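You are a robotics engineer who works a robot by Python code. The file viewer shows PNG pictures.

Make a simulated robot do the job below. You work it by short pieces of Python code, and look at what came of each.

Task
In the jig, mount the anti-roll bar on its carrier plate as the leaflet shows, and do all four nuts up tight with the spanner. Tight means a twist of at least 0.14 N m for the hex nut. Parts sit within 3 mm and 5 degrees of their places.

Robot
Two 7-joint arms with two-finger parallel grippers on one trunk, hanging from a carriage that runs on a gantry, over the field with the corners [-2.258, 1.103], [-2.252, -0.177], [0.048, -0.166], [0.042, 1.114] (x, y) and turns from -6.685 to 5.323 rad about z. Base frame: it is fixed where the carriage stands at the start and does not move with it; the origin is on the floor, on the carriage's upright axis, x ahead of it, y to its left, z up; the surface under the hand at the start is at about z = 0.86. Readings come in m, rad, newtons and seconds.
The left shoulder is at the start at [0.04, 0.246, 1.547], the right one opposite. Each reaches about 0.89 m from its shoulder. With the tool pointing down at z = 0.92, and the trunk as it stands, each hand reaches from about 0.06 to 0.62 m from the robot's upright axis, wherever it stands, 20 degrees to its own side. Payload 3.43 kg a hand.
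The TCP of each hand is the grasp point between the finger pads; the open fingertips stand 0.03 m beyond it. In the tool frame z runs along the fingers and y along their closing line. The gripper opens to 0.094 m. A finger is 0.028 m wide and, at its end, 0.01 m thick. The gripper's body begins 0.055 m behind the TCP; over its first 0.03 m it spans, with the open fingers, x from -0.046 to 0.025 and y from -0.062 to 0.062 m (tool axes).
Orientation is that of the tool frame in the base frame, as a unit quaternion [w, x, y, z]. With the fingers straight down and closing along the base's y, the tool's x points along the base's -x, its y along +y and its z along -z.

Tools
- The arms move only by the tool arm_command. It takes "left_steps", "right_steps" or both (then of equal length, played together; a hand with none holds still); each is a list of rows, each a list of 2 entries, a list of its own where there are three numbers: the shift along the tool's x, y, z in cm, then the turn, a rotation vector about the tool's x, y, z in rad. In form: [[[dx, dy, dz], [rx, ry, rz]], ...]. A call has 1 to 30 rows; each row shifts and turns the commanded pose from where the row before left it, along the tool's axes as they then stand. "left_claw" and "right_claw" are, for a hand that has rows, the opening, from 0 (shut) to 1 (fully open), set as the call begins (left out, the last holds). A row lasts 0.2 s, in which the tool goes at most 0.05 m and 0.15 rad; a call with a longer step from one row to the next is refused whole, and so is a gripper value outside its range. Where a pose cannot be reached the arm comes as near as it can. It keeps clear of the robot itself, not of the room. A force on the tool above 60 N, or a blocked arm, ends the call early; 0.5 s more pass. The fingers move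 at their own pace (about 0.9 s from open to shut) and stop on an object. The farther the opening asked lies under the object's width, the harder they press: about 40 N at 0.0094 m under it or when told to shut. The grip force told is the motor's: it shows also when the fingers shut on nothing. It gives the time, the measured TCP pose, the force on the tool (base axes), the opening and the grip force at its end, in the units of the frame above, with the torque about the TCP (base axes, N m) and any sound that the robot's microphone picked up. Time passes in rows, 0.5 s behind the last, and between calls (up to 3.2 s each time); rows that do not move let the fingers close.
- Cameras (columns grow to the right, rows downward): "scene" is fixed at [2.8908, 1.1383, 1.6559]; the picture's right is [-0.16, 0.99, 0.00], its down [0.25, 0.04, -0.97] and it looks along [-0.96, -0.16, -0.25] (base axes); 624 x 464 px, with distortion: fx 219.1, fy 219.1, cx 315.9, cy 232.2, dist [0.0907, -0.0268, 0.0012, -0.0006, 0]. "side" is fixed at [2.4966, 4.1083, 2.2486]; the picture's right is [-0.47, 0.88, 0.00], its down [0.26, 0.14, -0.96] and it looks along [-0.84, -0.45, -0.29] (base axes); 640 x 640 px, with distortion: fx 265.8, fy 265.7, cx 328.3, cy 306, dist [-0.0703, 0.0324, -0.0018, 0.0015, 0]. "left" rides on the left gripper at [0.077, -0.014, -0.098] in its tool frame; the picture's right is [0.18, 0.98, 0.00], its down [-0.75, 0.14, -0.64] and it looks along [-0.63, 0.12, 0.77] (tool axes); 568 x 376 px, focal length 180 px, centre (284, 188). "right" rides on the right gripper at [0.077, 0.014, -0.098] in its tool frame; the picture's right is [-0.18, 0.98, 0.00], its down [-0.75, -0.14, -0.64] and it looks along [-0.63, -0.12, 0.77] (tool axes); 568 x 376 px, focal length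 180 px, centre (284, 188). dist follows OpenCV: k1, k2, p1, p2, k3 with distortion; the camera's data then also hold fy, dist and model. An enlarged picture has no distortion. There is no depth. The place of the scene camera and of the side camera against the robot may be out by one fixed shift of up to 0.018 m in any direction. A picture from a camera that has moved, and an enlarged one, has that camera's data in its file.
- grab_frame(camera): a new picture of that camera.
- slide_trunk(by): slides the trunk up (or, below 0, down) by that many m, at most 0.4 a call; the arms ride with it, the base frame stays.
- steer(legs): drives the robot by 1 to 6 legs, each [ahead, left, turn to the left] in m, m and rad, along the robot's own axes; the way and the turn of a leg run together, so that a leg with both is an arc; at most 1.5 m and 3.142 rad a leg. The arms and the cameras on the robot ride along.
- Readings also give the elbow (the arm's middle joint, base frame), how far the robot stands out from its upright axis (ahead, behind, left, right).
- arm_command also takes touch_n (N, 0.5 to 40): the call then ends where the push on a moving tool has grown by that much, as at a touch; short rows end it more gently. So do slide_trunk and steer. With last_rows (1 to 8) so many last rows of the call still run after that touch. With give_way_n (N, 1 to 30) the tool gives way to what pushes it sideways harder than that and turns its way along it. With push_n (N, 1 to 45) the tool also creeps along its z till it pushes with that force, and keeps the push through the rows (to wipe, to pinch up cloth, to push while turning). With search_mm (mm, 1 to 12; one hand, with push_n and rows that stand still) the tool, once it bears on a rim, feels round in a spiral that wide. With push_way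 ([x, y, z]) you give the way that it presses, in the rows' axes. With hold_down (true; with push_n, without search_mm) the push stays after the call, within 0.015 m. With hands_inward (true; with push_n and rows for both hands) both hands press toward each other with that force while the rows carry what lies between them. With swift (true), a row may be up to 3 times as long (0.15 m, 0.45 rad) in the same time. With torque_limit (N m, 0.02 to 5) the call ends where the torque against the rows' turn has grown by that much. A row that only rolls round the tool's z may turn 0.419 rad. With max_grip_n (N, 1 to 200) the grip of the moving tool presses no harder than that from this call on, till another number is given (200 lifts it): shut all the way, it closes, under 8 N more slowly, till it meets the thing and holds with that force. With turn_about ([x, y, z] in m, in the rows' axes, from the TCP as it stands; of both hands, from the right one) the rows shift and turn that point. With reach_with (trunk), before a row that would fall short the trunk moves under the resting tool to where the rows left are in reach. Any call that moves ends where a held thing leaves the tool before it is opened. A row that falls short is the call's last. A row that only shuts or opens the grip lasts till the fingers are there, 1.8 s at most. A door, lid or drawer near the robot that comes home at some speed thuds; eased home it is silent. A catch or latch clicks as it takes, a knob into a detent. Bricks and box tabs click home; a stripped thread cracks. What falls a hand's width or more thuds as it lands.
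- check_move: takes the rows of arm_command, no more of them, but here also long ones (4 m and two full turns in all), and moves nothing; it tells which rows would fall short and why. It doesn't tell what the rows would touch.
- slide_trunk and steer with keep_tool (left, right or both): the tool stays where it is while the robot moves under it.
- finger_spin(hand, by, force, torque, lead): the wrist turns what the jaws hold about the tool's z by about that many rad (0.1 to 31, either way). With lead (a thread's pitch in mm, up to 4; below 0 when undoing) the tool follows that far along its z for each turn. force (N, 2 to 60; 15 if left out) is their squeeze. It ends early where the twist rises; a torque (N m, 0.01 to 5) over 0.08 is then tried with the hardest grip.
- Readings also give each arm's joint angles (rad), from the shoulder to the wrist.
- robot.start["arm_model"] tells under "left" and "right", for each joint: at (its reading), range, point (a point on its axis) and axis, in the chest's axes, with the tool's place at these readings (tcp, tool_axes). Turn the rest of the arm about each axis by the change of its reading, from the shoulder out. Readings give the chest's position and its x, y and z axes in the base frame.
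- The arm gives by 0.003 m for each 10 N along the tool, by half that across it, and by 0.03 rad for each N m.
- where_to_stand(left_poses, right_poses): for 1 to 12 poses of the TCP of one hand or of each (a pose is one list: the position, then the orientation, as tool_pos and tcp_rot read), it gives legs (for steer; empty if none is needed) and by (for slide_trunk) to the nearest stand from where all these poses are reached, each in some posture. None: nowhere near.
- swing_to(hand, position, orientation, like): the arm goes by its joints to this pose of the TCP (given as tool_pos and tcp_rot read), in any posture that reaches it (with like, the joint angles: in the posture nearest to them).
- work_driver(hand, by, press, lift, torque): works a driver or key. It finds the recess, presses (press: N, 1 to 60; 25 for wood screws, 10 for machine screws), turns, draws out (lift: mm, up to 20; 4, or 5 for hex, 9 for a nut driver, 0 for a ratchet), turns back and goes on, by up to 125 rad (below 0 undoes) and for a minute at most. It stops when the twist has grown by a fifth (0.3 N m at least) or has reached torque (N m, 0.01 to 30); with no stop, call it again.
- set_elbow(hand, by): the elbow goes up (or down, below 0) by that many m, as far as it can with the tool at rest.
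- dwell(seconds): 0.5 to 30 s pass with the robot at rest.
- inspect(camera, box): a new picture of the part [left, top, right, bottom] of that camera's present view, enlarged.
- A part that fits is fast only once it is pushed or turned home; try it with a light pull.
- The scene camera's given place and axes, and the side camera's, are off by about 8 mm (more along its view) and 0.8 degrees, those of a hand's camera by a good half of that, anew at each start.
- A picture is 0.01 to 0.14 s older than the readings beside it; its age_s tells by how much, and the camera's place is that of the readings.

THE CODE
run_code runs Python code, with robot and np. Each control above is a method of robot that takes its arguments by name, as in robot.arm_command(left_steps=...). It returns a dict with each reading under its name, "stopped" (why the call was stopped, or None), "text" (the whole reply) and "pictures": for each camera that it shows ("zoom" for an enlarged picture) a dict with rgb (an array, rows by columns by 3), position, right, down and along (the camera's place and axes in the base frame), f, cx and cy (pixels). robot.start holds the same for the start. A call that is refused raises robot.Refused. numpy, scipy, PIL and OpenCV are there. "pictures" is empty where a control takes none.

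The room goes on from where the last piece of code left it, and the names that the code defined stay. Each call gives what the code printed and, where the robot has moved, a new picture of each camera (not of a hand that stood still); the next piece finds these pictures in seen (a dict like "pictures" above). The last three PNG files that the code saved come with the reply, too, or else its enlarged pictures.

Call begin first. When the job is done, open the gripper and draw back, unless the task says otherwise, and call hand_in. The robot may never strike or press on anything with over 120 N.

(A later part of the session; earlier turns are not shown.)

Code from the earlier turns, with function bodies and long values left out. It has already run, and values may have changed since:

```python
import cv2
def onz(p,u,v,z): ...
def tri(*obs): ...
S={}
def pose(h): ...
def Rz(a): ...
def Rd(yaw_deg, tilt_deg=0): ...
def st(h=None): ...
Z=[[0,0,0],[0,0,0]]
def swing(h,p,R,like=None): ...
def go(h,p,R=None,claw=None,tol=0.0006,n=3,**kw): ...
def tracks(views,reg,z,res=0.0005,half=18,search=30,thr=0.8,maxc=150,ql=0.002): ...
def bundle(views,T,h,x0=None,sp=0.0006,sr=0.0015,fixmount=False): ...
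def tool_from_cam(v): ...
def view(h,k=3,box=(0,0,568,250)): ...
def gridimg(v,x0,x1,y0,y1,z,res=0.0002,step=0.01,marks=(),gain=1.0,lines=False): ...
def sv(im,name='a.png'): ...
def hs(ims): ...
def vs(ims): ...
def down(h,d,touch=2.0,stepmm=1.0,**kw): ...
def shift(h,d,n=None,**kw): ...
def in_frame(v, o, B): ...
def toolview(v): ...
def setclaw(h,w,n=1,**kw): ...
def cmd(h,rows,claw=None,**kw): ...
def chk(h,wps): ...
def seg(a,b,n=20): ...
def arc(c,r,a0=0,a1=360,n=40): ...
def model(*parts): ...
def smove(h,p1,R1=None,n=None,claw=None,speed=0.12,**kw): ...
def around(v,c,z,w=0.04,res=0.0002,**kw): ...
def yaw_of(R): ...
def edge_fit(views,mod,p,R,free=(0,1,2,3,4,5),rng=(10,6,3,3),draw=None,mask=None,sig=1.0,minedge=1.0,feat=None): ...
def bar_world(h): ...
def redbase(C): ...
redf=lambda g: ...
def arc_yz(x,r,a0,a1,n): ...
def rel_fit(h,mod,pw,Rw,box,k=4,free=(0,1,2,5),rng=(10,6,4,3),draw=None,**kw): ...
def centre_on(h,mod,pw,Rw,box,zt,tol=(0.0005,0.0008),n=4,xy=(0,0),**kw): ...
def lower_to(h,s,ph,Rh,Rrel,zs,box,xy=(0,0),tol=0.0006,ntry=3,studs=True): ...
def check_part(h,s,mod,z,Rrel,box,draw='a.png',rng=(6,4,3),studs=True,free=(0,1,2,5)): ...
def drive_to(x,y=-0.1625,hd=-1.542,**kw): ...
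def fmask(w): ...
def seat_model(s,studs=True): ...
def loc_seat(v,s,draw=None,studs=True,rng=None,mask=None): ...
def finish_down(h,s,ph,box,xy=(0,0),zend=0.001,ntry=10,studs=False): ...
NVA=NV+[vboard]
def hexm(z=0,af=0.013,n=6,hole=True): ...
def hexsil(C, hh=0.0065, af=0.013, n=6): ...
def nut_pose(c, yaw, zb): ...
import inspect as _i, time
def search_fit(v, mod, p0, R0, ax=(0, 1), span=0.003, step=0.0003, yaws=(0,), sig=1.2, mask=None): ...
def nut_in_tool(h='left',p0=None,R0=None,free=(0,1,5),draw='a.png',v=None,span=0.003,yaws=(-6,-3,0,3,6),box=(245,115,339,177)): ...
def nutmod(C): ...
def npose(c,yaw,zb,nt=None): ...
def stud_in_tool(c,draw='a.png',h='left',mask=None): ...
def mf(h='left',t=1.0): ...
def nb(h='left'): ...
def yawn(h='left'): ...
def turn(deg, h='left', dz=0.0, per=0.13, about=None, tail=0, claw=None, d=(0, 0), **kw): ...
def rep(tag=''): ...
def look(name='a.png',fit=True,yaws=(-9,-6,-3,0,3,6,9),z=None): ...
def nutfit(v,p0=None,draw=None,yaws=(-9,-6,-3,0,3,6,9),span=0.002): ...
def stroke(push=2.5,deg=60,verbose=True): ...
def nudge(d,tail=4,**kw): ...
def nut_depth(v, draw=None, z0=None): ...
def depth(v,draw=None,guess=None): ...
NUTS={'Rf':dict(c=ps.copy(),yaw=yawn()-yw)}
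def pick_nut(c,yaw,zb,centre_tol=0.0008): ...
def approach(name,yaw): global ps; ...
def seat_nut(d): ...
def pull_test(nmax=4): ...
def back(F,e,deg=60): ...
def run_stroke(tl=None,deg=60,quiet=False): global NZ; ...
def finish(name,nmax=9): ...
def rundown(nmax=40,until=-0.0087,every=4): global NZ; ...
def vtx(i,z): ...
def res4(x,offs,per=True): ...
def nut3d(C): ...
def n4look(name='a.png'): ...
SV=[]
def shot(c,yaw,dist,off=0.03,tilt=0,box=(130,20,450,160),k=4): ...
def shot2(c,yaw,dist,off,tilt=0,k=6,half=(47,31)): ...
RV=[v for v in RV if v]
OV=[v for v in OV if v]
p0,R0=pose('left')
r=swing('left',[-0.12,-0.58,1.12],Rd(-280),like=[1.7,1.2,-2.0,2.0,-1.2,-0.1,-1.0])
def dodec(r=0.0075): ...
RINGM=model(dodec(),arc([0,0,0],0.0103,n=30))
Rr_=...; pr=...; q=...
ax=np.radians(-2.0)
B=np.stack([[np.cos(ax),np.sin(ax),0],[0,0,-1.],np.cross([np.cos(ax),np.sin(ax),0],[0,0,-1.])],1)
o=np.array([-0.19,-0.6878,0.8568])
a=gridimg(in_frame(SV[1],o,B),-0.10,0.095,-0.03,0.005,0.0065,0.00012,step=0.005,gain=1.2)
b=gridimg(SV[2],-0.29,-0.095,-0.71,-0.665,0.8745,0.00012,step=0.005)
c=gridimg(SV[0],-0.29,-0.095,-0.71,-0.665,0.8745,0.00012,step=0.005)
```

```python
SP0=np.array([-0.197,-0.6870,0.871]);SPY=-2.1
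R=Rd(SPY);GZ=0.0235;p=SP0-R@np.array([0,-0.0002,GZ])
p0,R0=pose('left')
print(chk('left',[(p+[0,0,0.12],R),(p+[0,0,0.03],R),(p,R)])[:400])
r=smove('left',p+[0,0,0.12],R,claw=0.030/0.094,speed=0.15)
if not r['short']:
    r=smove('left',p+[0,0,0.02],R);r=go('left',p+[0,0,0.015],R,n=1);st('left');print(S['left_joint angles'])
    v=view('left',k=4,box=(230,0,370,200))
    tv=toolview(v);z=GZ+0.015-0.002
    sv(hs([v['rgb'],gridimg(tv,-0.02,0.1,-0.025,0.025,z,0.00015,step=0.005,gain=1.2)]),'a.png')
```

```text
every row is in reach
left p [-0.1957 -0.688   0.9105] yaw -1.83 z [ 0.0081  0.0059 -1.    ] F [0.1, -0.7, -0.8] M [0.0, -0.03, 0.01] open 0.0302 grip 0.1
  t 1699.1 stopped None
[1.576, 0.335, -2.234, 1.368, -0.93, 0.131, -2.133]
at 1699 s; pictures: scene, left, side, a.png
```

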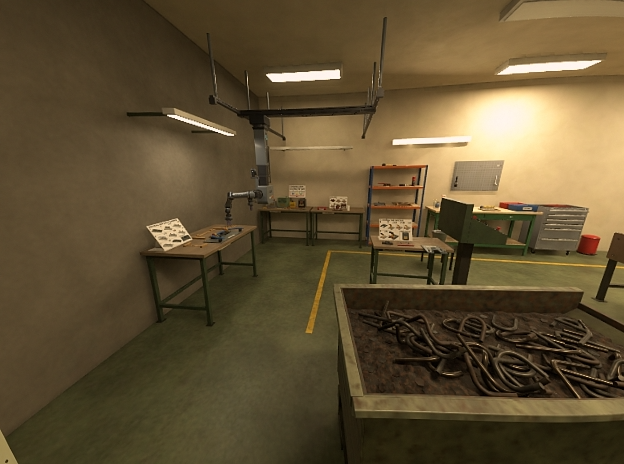

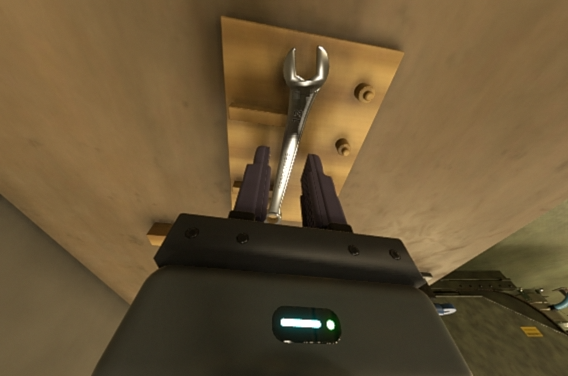

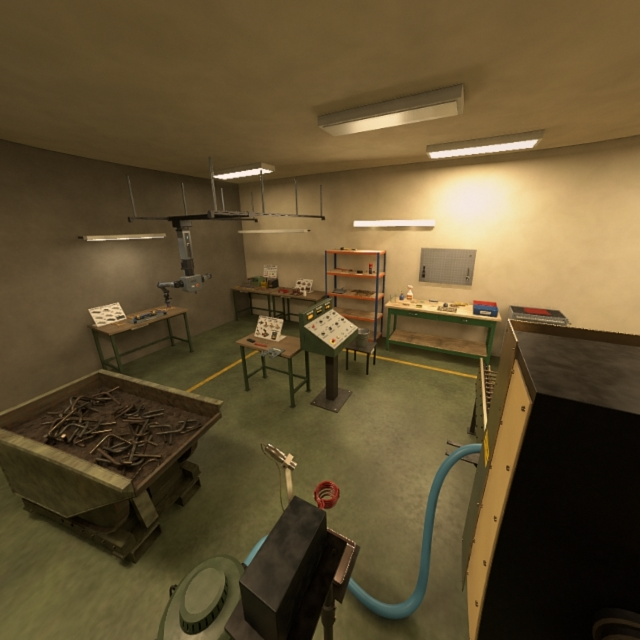

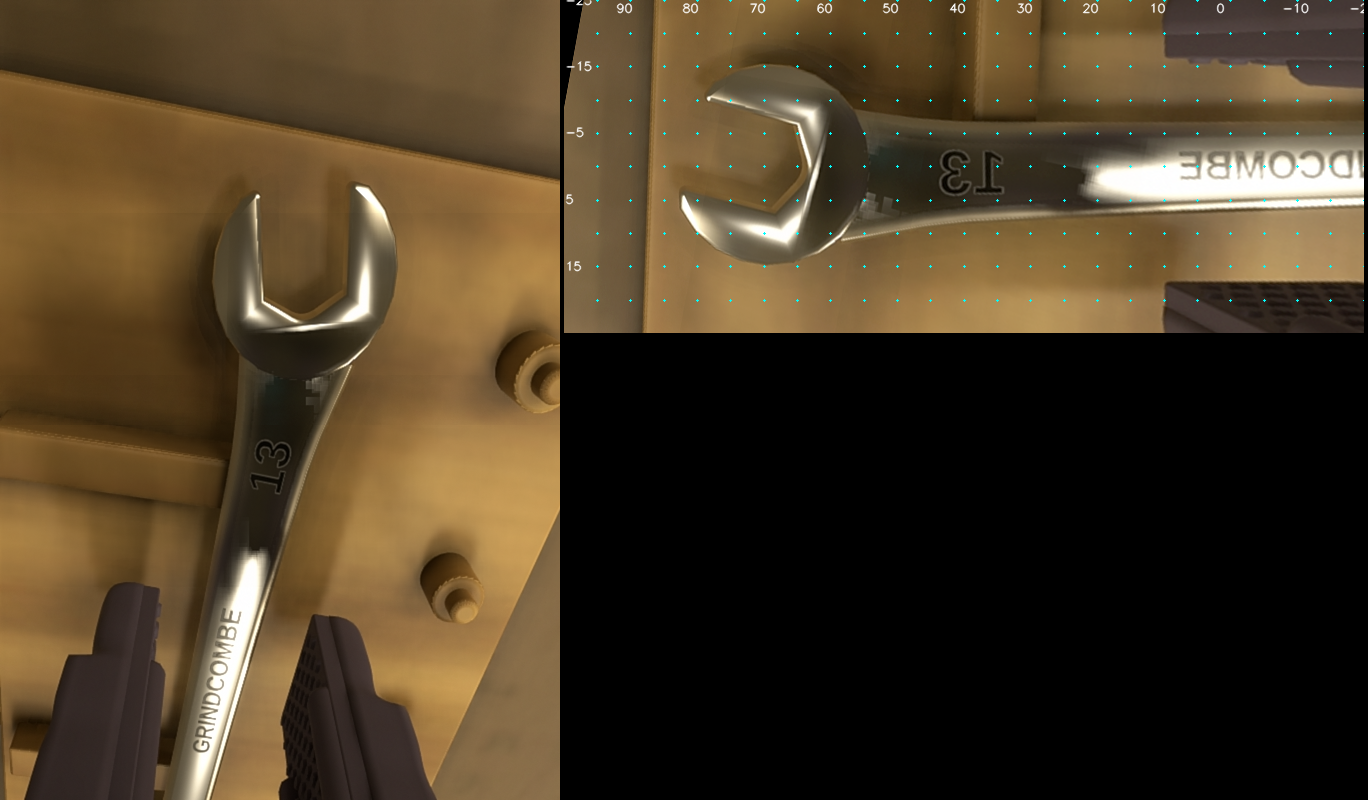

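```python
r=go('left',p+[0,0,0.004],R,n=1);r=go('left',p,R,n=2,touch_n=3);st('left')
JB=(262,15,356,110)
def jview(k=6,box=(255,5,360,115)): return view('left',k=k,box=box)
v0=jview();PICK=pose('left');tp,tR=tool_from_cam(v0);print(tp,tR[:,2])
r=setclaw('left',0.0,n=4,max_grip_n=12);st('left');print(S['left_mean force'])
r=setclaw('left',0.0,n=4,max_grip_n=200);st('left');print(S['left_mean force'])
v1=jview()
sv(hs([gridimg(toolview(v),0.045,0.095,-0.022,0.022,0.0205,0.00007,step=0.005,gain=1.2) for v in(v0,v1)]),'a.png')
```

```text
left p [-0.1974 -0.6883  0.8932] yaw -2.29 z [-0.0019  0.006  -1.    ] F [0.3, -0.6, 0.9] M [0.0, -0.02, 0.01] open 0.0302 grip 0.0
  t 1701.8 stopped None
[-0.1971 -0.6873  0.8936] [-0.0013  0.0063 -1.    ]
left p [-0.1972 -0.6887  0.8934] yaw -1.72 z [-0.0019  0.006  -1.    ] F [-0.7, -0.4, 0.9] M [0.01, -0.06, -0.03] open 0.0135 grip 10.9
  t 1704.2 stopped None
[0.07, -0.02, 0.08]
left p [-0.1972 -0.6887  0.8934] yaw -1.72 z [-0.0019  0.006  -1.    ] F [0.1, -0.2, 1.0] M [0.03, 0.0, 0.0] open 0.013 grip 39.6
  t 1705.1 stopped None
[0.04, -0.03, 0.36]
at 1705 s; pictures: scene, left, side, a.png
```

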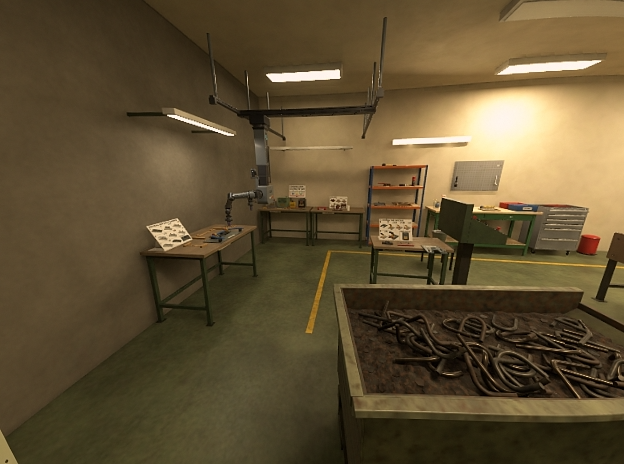

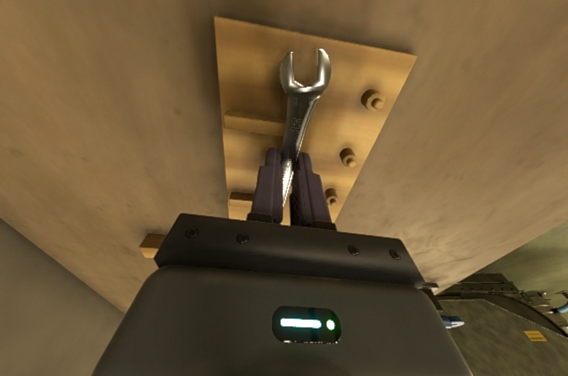

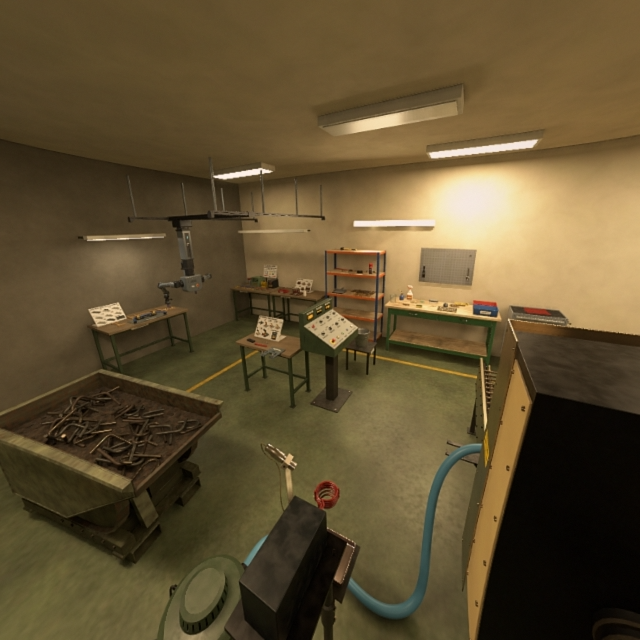

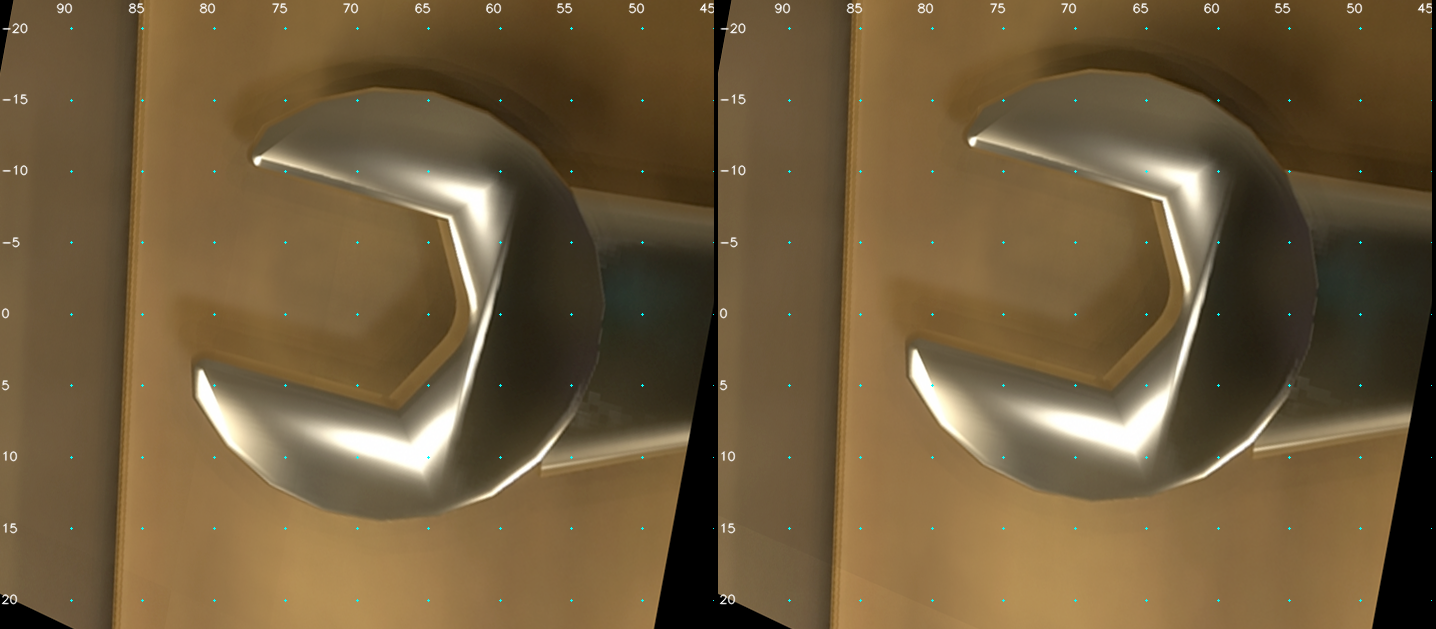

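```python
r=shift('left',[0,0,0.008],n=6);st('left');print(mf())
v2=jview()
r=shift('left',[0,0,0.05],n=8);F=mf(t=2.0);print(F)
Ms=[];
for i in range(6): mf(t=0.5);Ms.append(S['left_moment'])
print(np.mean(Ms,0),np.std(Ms,0))
v3=jview()
sv(hs([gridimg(toolview(v),0.045,0.095,-0.022,0.022,0.0205,0.00007,step=0.005,gain=1.2) for v in(v2,v3)]),'a.png')
```

```text
left p [-0.1967 -0.6875  0.9014] yaw -1.72 z [-0.0019  0.006  -1.    ] F [-0.2, 0.3, -0.9] M [0.05, -0.04, 0.01] open 0.013 grip 40.0
  t 1706.7 stopped None
[-0.05  0.03 -0.74]
[ 0.14  0.05 -0.61]
[ 0.0017  0.     -0.0117] [0.0203 0.0238 0.0146]
at 1715 s; pictures: scene, left, side, a.png
```

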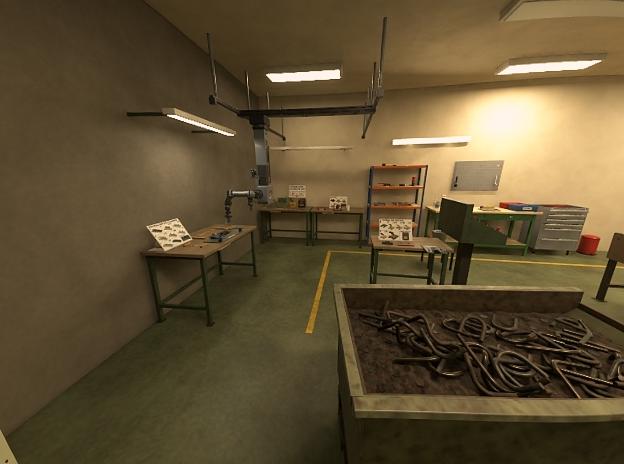

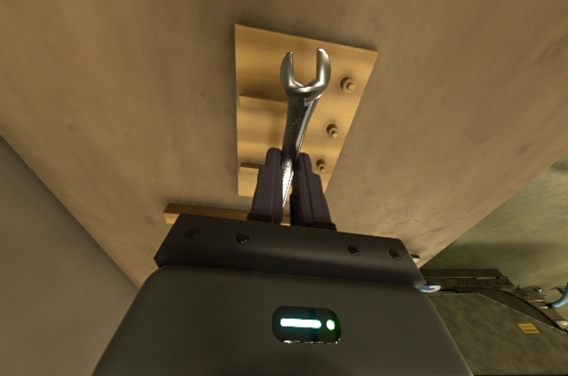

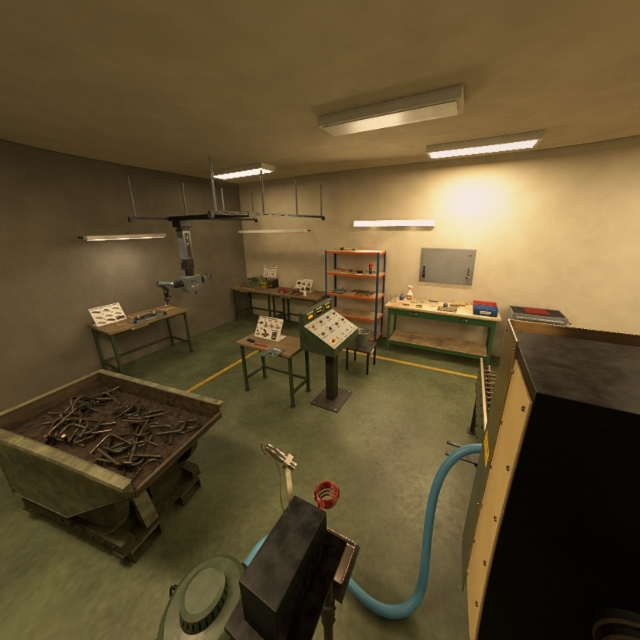

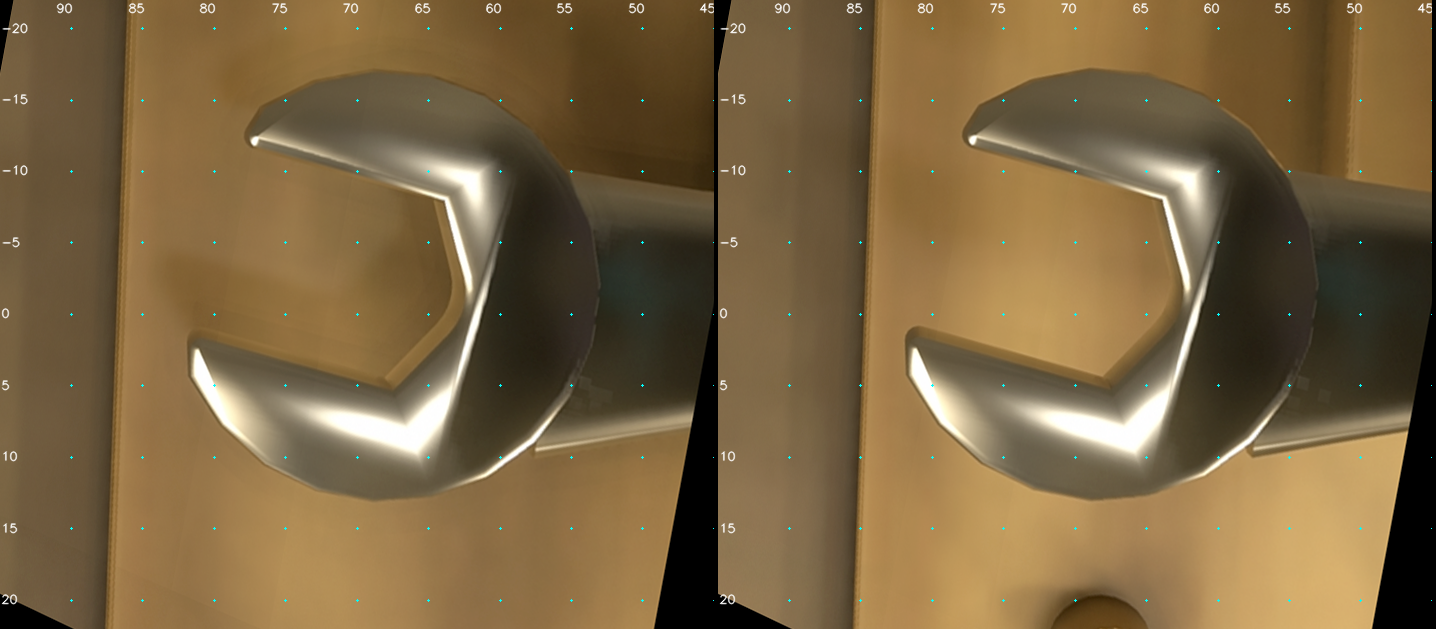

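```python
JA=np.radians(-16.0);JC=np.array([0.0705,-0.00264,0.0195]);JT=0.0058
def jawmod(C=None):
    return model(seg([-0.003,-0.0068,0.0005],[0.008,-0.0068,0.0005],12),seg([-0.003,0.0068,JT],[0.008,0.0068,JT],12),
                 arc([-0.0026,0,0.0005],0.0149,50,140,16),arc([-0.0026,0,0.0035],0.0149,220,310,16))
def jawfit(v,draw=None,rng=(5,3,2)):
    p,R,q=edge_fit(toolview(v),jawmod(),JC,Rz(JA),free=(0,1,5),rng=rng,draw=draw);return p,np.radians(yaw_of(R)),q
print(jawfit(v3,'b.png'))
def jpose(c,corner,back=0.0,zb=0.8905):
    # TCP pose with the jaws opening toward the azimuth corner+180, the nut 'back' short of the throat, the jaws' underside at zb
    R=Rd(corner+np.degrees(JA));t=Rz(JA)@np.array([1.,0,0])
    return np.array([c[0],c[1],zb])-R@(JC+[0,0,JT]+t*back),R
p0,R0=pose('left');r=smove('left',p0+[0,0,0.06],R0)
r=smove('left',[-0.05,-0.55,1.02],Rd(-290),speed=0.12)
drive_to(-0.21)
p,R=jpose(NUTS['Rf']['c'],NUTS['Rf']['yaw']+60,0.017)
print(chk('left',[(p+[0,0,0.09],R),(p,R),jpose(NUTS['Rf']['c'],NUTS['Rf']['yaw'])])[:300])
r=smove('left',p+[0,0,0.10],R);r=smove('left',p+[0,0,0.05],R);st('left');print(S['left_joint angles'])
v=view('left',k=3,box=(130,0,450,210));sv(v['rgb'],'a.png')
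```

```text
(array([ 0.0706, -0.0029,  0.0195]), np.float64(-0.24631514692482942), (43, 0.66))
robot at [-0.2018, -0.1648, -1.534]
every row is in reach
left p [ 0.1317 -0.4082  0.9651] yaw 112.43 z [ 0.0022  0.0033 -1.    ] F [0.3, 0.0, -0.4] M [0.0, -0.01, 0.02] open 0.013 grip 39.9
  t 1724.4 stopped None
[1.58, 1.316, -2.152, 2.379, -1.154, -0.4, -0.237]
at 1724 s; pictures: scene, right, left, side, b.png, a.png
```

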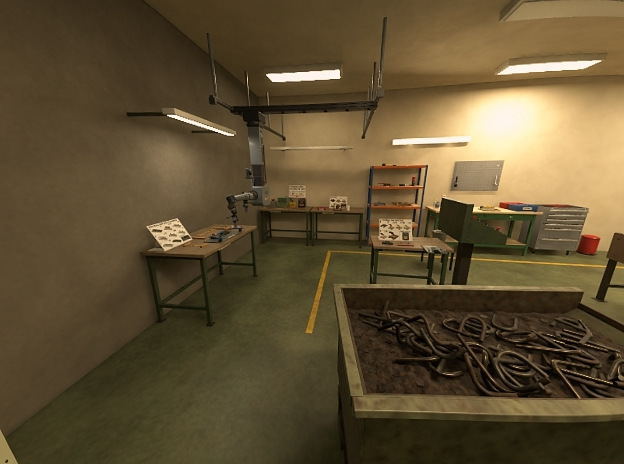

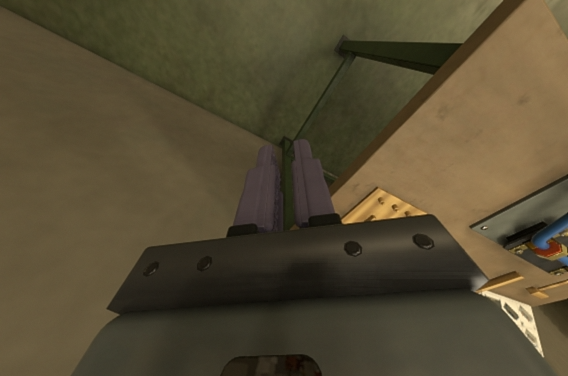

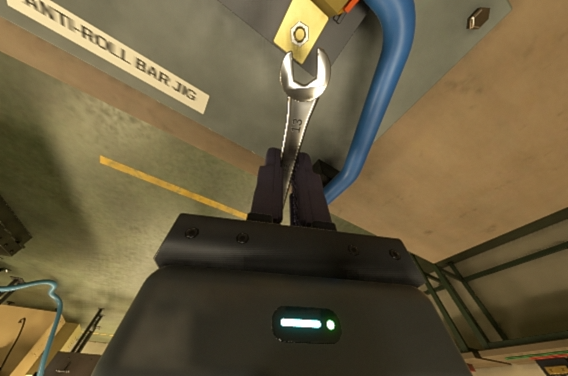

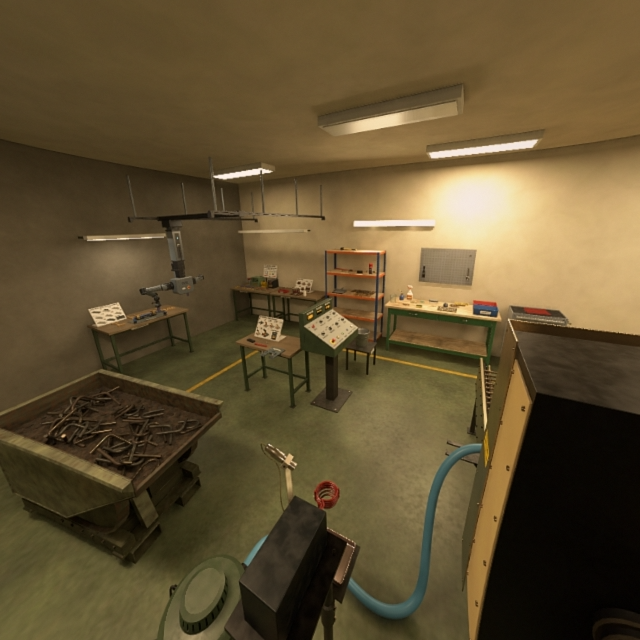

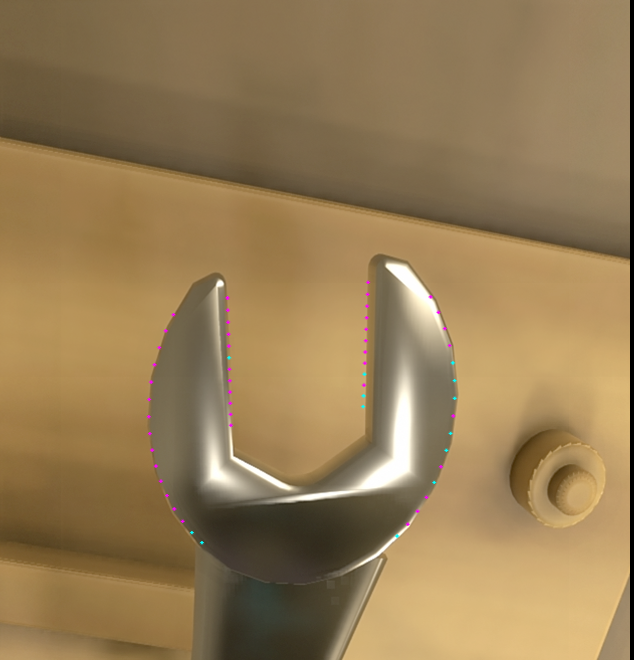

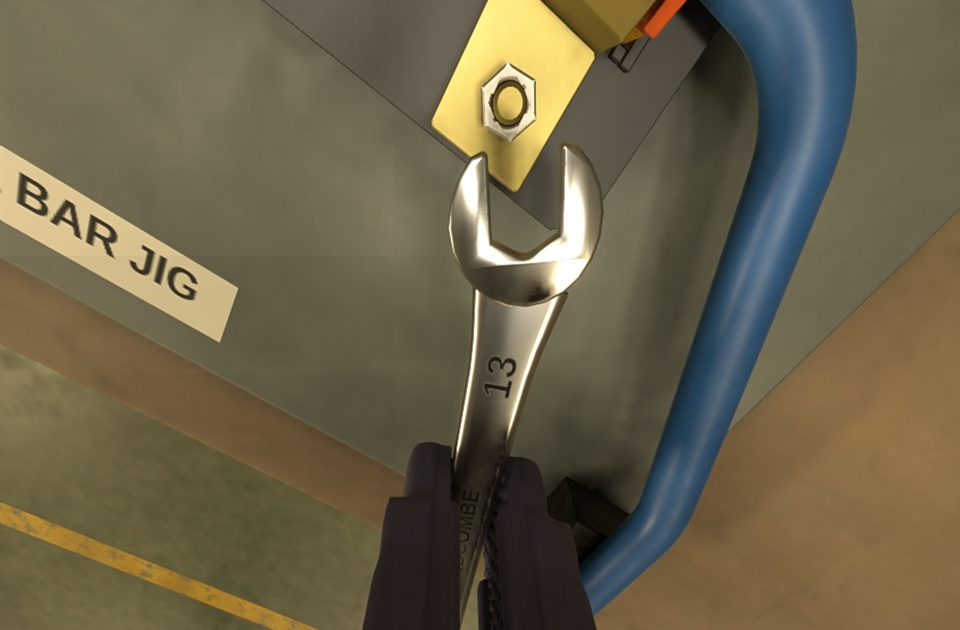

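```python
for u in[(568,478),(548,497),(590,530),(630,515)]: print(u,onz(v,*u,0.865).round(3),onz(v,*u,0.896).round(3))
for u in[(690,520),(640,505),(660,555),(590,570),(600,610)]: print('bar',onz(v,*u,0.905).round(3))
print('ring end',p+R@np.array([-0.092,0,0.022]),'finger',p+R@np.array([-0.014,0.017,0.03]),p+R@np.array([-0.014,-0.017,0.03]))
def jmask(v,uv,P):
    # points of the nut that the spanner's head hides (views in the tool frame)
    C=v['position'];ok=np.ones(len(P),bool)
    for z in(JC[2],JC[2]+JT):
        t=(z-C[2])/(P[:,2]-C[2]);X=((C+(P-C)*t[:,None])-JC)@Rz(JA)
        inside=(np.hypot(X[:,0]+0.0026,X[:,1])<0.0155)&((np.abs(X[:,1])>0.0063)|(X[:,0]<-0.0072+np.abs(X[:,1])*0.577))
        ok&=~(inside&(t<1.0))
    return ok
def nuttop(C=None):
    return model(hexm(z=-0.0002,af=0.0128,n=6),arc([0,0,-0.0002],0.0042,n=20))
def jlook(c,name='a.png',guess=None,span=0.003,yaws=(-6,-4,-2,0,2,4,6),a0=0.0):
    # the nut in the jaws' frame: mm short of the throat, mm to the side, degrees (tool sense), and its top under the jaws' top
    v=view('left',k=6,box=(258,0,352,104));tv=toolview(v);tp,tR=tool_from_cam(v)
    g=tR.T@(np.array([c[0],c[1],0.8958])-tp)
    if guess is not None: g[:2]=(JC+Rz(JA)@np.array([guess[0],guess[1],0]))[:2]
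    R0=Rz(JA+np.radians(a0))@np.diag([1.,-1,-1])
    sc,p,R=search_fit(tv,nuttop(),g,R0,span=span,step=0.00025,yaws=yaws)
    p,R,q=edge_fit(tv,nuttop(),p,R,free=(0,1,5),rng=(3,2,2),mask=jmask)
    e=Rz(JA).T@(p-JC);a=np.degrees(np.arctan2(R[1,0],R[0,0])-JA)
    B=Rz(JA);im=gridimg(in_frame(tv,JC,B),-0.02,0.03,-0.02,0.02,e[2],0.00006,step=0.005,gain=1.2)
    for x in((p+nuttop()[0]@R.T)-JC)@B: cv2.circle(im,(int((0.03-x[0])/0.00006),int((x[1]+0.02)/0.00006)),2,(255,0,255),-1)
    if name: sv(im,name)
    print('  nut in jaws: along %.2f side %.2f angle %.1f, top %.2f under jaw top'%(e[0]*1000,e[1]*1000,a,e[2]*1000),q,'| nut azimuth %.1f'%(yawn()-np.degrees(JA)-a));return e,a,v
r=smove('left',p+[0,0,0.012],R);r=go('left',p+[0,0,0.008],R,n=1);st('left')
e,a,v=jlook(NUTS['Rf']['c'])
```

```text
(568, 478) [ 0.075 -0.401  0.865] [ 0.091 -0.413  0.896]
(548, 497) [ 0.076 -0.388  0.865] [ 0.092 -0.402  0.896]
(590, 530) [ 0.049 -0.385  0.865] [ 0.069 -0.399  0.896]
(630, 515) [ 0.039 -0.401  0.865] [ 0.061 -0.413  0.896]
bar [ 0.047 -0.427  0.905]
bar [ 0.067 -0.422  0.905]
bar [ 0.044 -0.409  0.905]
bar [ 0.061 -0.388  0.905]
bar [ 0.043 -0.374  0.905]
ring end [ 0.0968 -0.3232  0.8938] finger [ 0.1105 -0.4019  0.8858] [ 0.142  -0.389   0.8858]
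left p [ 0.1309 -0.4074  0.9244] yaw 112.33 z [ 0.0039 -0.005  -1.    ] F [0.6, -0.3, -1.0] M [-0.01, 0.02, 0.02] open 0.013 grip 40.0
  t 1726.7 stopped None
  nut in jaws: along 16.60 side 1.56 angle -0.0, top 9.33 under jaw top (45, 0.56) | nut azimuth 128.3
at 1727 s; pictures: scene, left, side, a.png
```

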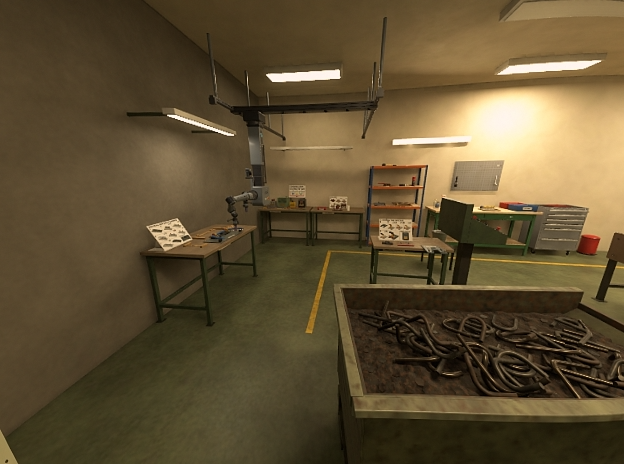

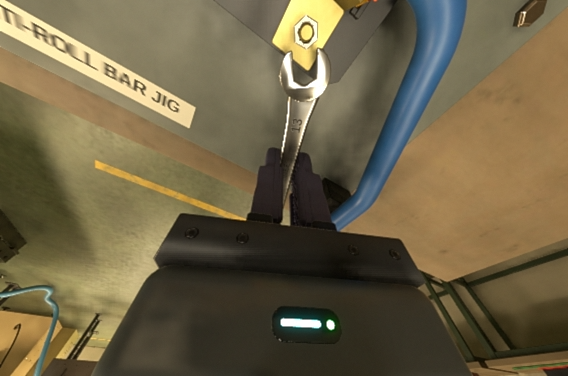

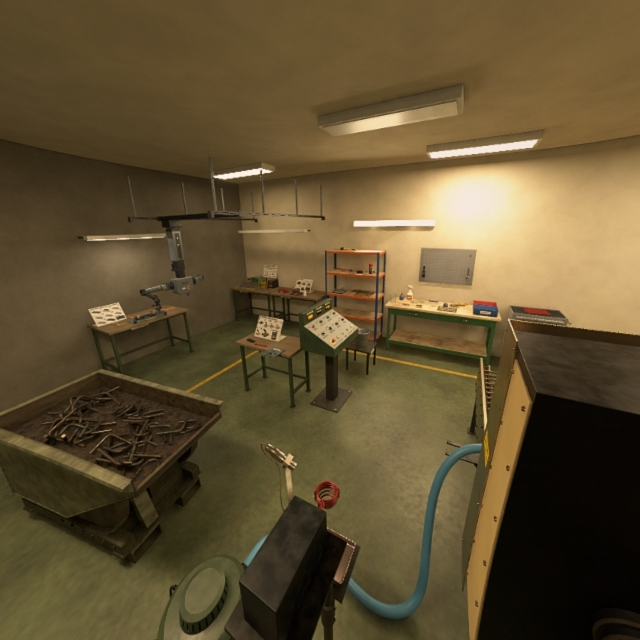

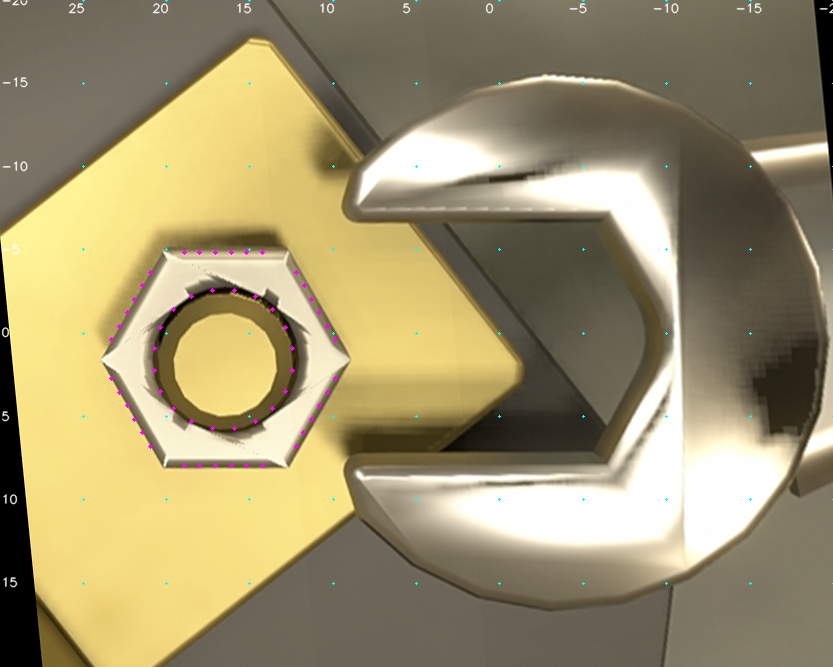

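```python
def jmove(al=0.0,sd=0.0,dz=0.0,rot=0.0,tail=3,n=1,about=None,**kw):
    d=Rz(JA)@np.array([al,sd,dz])*100/n
    if rot: kw['turn_about']=[float(x) for x in (JC+[0,0,0.003] if about is None else about)]
    r=cmd('left',[[[float(x) for x in d],[0,0,float(np.radians(rot)/n)]]]*n+[Z]*tail,**kw)
    return r
def jforce(F=None,M=None):
    # force in the jaws' axes, and the twist put on the nut (clockwise from above is positive)
    p,R=pose('left');F=np.array(S['left_mean force']) if F is None else F;M=np.array(S['left_moment']) if M is None else M
    r=-(R@JC);tq=M[2]+r[0]*F[1]-r[1]*F[0]
    return (R@Rz(JA)).T@(F-[0,0,-0.68]),tq
def jrep(tag=''):
    f,tq=jforce();print(tag,'F along %.2f side %.2f down %.2f'%tuple(f),'twist %.3f'%tq,'M',S['left_moment'],'yaw %.1f'%yawn(),'z',S['left_tool_pos'][2],'open',S['left_opening']);return f,tq
cN=NUTS['Rf']['c']
r=jmove(0,e[1],0.005,n=3);jrep()
r=down('left',0.0032,touch=1.5,stepmm=0.5);mf();jrep()
e,a,v=jlook(cN)
```

```text
F along 0.06 side 0.24 down 0.07 twist -0.024 M [-0.02, 0.01, -0.04] yaw 112.4 z 0.9182 open 0.013
 F along 0.01 side -0.02 down 0.10 twist -0.001 M [0.01, -0.03, 0.0] yaw 112.4 z 0.9136 open 0.013
  nut in jaws: along 15.14 side 0.51 angle 0.1, top -0.38 under jaw top (35, 0.3) | nut azimuth 128.3
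at 1731 s; pictures: scene, left, side, a.png
```

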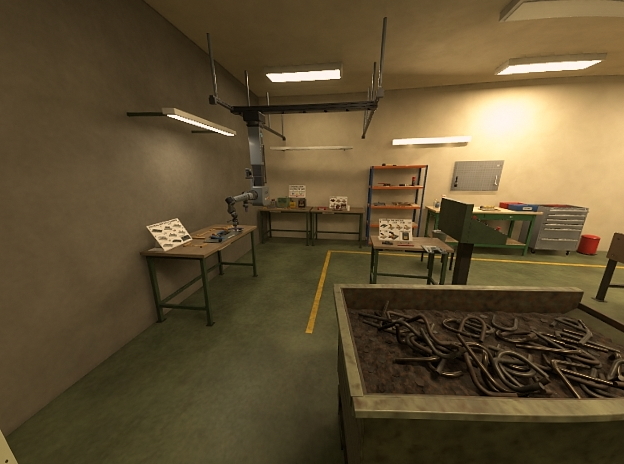

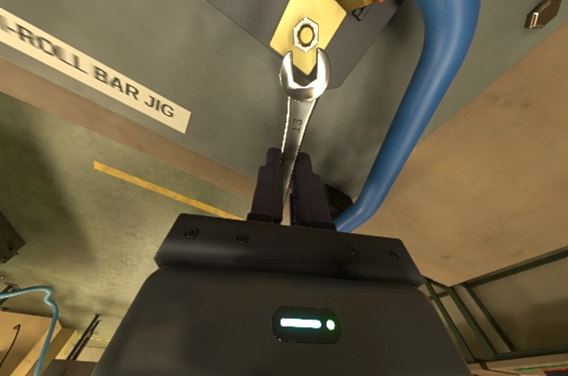

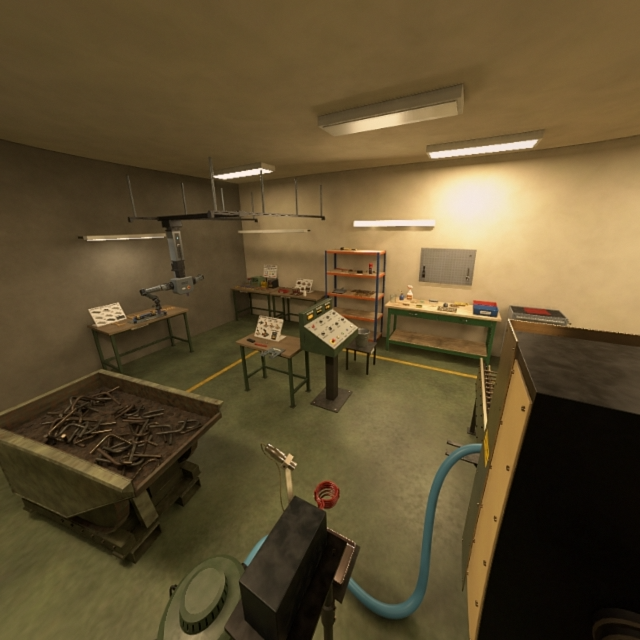

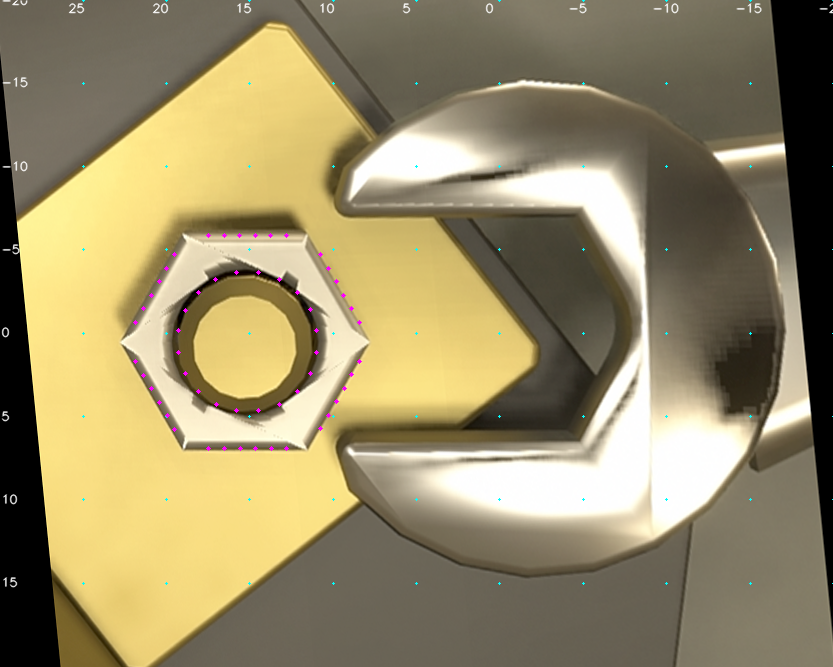

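```python
JC=JC+Rz(JA)@np.array([0,-0.0003,0])
r=jmove(0,0.0008,-0.0008);jrep();e,a,v=jlook(cN)
def slide_on(c,e,a,name='b.png',nmax=22):
    for i in range(nmax):
        f,tq=jforce()
        if e[0]<0.0012: return True,e,a
        contact=np.hypot(f[0],f[1])>0.8
        if e[0]>0.0125:
            sd=0.8*e[1] if abs(e[1])>0.00025 else 0
            al=0.0012 if abs(e[1])<0.0005 else 0
            if e[0]>0.015: al=max(al,e[0]-0.015)
            if f[0]<-1.5: al=-0.0004
        else:
            sd=float(np.clip(0.00012*f[1],-0.0004,0.0004));al=min(0.002,e[0]-0.0006) if f[0]>-2.5 else 0
            if e[0]>0.010: al=min(al,0.0012)
        if np.linalg.norm(f)>7: print('too much force');return False,e,a
        jmove(al,sd,0);jrep('step %.1f %.1f'%(al*1000,sd*1000))
        e,a,v=jlook(c,name,guess=(e[0]-al,e[1]-sd),span=0.002,yaws=(-2,0,2),a0=a)
    return False,e,a
ok,e,a=slide_on(cN,e,a,nmax=8)
```

```text
F along -0.14 side 0.05 down 0.08 twist 0.006 M [0.0, 0.02, 0.0] yaw 112.4 z 0.9151 open 0.013
  nut in jaws: along 15.12 side 0.83 angle 0.1, top 0.37 under jaw top (37, 0.32) | nut azimuth 128.3
step 0.1 0.7 F along 0.03 side -0.08 down 0.07 twist 0.034 M [-0.03, -0.03, 0.04] yaw 112.4 z 0.9156 open 0.013
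  nut in jaws: along 14.76 side -0.58 angle 0.1, top 1.10 under jaw top (39, 0.51) | nut azimuth 128.3
step 0.0 -0.5 F along -0.01 side 0.03 down 0.10 twist -0.018 M [0.0, -0.04, -0.02] yaw 112.4 z 0.9156 open 0.013
  nut in jaws: along 14.77 side -0.43 angle 0.0, top 1.00 under jaw top (40, 0.45) | nut azimuth 128.4
step 1.2 -0.3 F along 0.28 side -0.13 down 0.20 twist -0.034 M [0.0, -0.02, -0.02] yaw 112.4 z 0.9153 open 0.013
  nut in jaws: along 13.43 side -0.05 angle 2.3, top 0.58 under jaw top (38, 0.48) | nut azimuth 126.1
step 1.2 0.0 F along 0.16 side 0.04 down 0.00 twist -0.000 M [0.02, 0.01, 0.0] yaw 112.4 z 0.9154 open 0.013
  nut in jaws: along 12.27 side 0.08 angle 1.2, top 0.57 under jaw top (37, 0.72) | nut azimuth 127.2
step 1.2 0.0 F along 0.12 side 0.08 down 0.02 twist 0.004 M [-0.02, -0.03, 0.0] yaw 112.4 z 0.9153 open 0.013
  nut in jaws: along 12.10 side 0.32 angle 0.5, top 0.54 under jaw top (41, 0.61) | nut azimuth 128.0
step 1.2 0.0 F along -0.01 side -0.02 down 0.18 twist 0.009 M [-0.01, -0.01, 0.01] yaw 112.4 z 0.9171 open 0.013
  nut in jaws: along 10.18 side 0.05 angle 0.0, top 1.64 under jaw top (40, 0.43) | nut azimuth 128.4
step 1.2 -0.0 F along -0.51 side 0.83 down -0.34 twist -0.044 M [0.01, -0.02, -0.11] yaw 112.4 z 0.9169 open 0.013
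  nut in jaws: along 9.52 side 0.21 angle -0.4, top 1.34 under jaw top (33, 0.33) | nut azimuth 128.9
step 2.0 0.1 F along -0.47 side 0.67 down 0.36 twist -0.026 M [-0.01, 0.0, -0.08] yaw 112.4 z 0.9144 open 0.013
  nut in jaws: along 7.33 side 0.17 angle 0.0, top 0.22 under jaw top (31, 0.39) | nut azimuth 128.4
at 1739 s; pictures: scene, left, side, a.png, b.png
```

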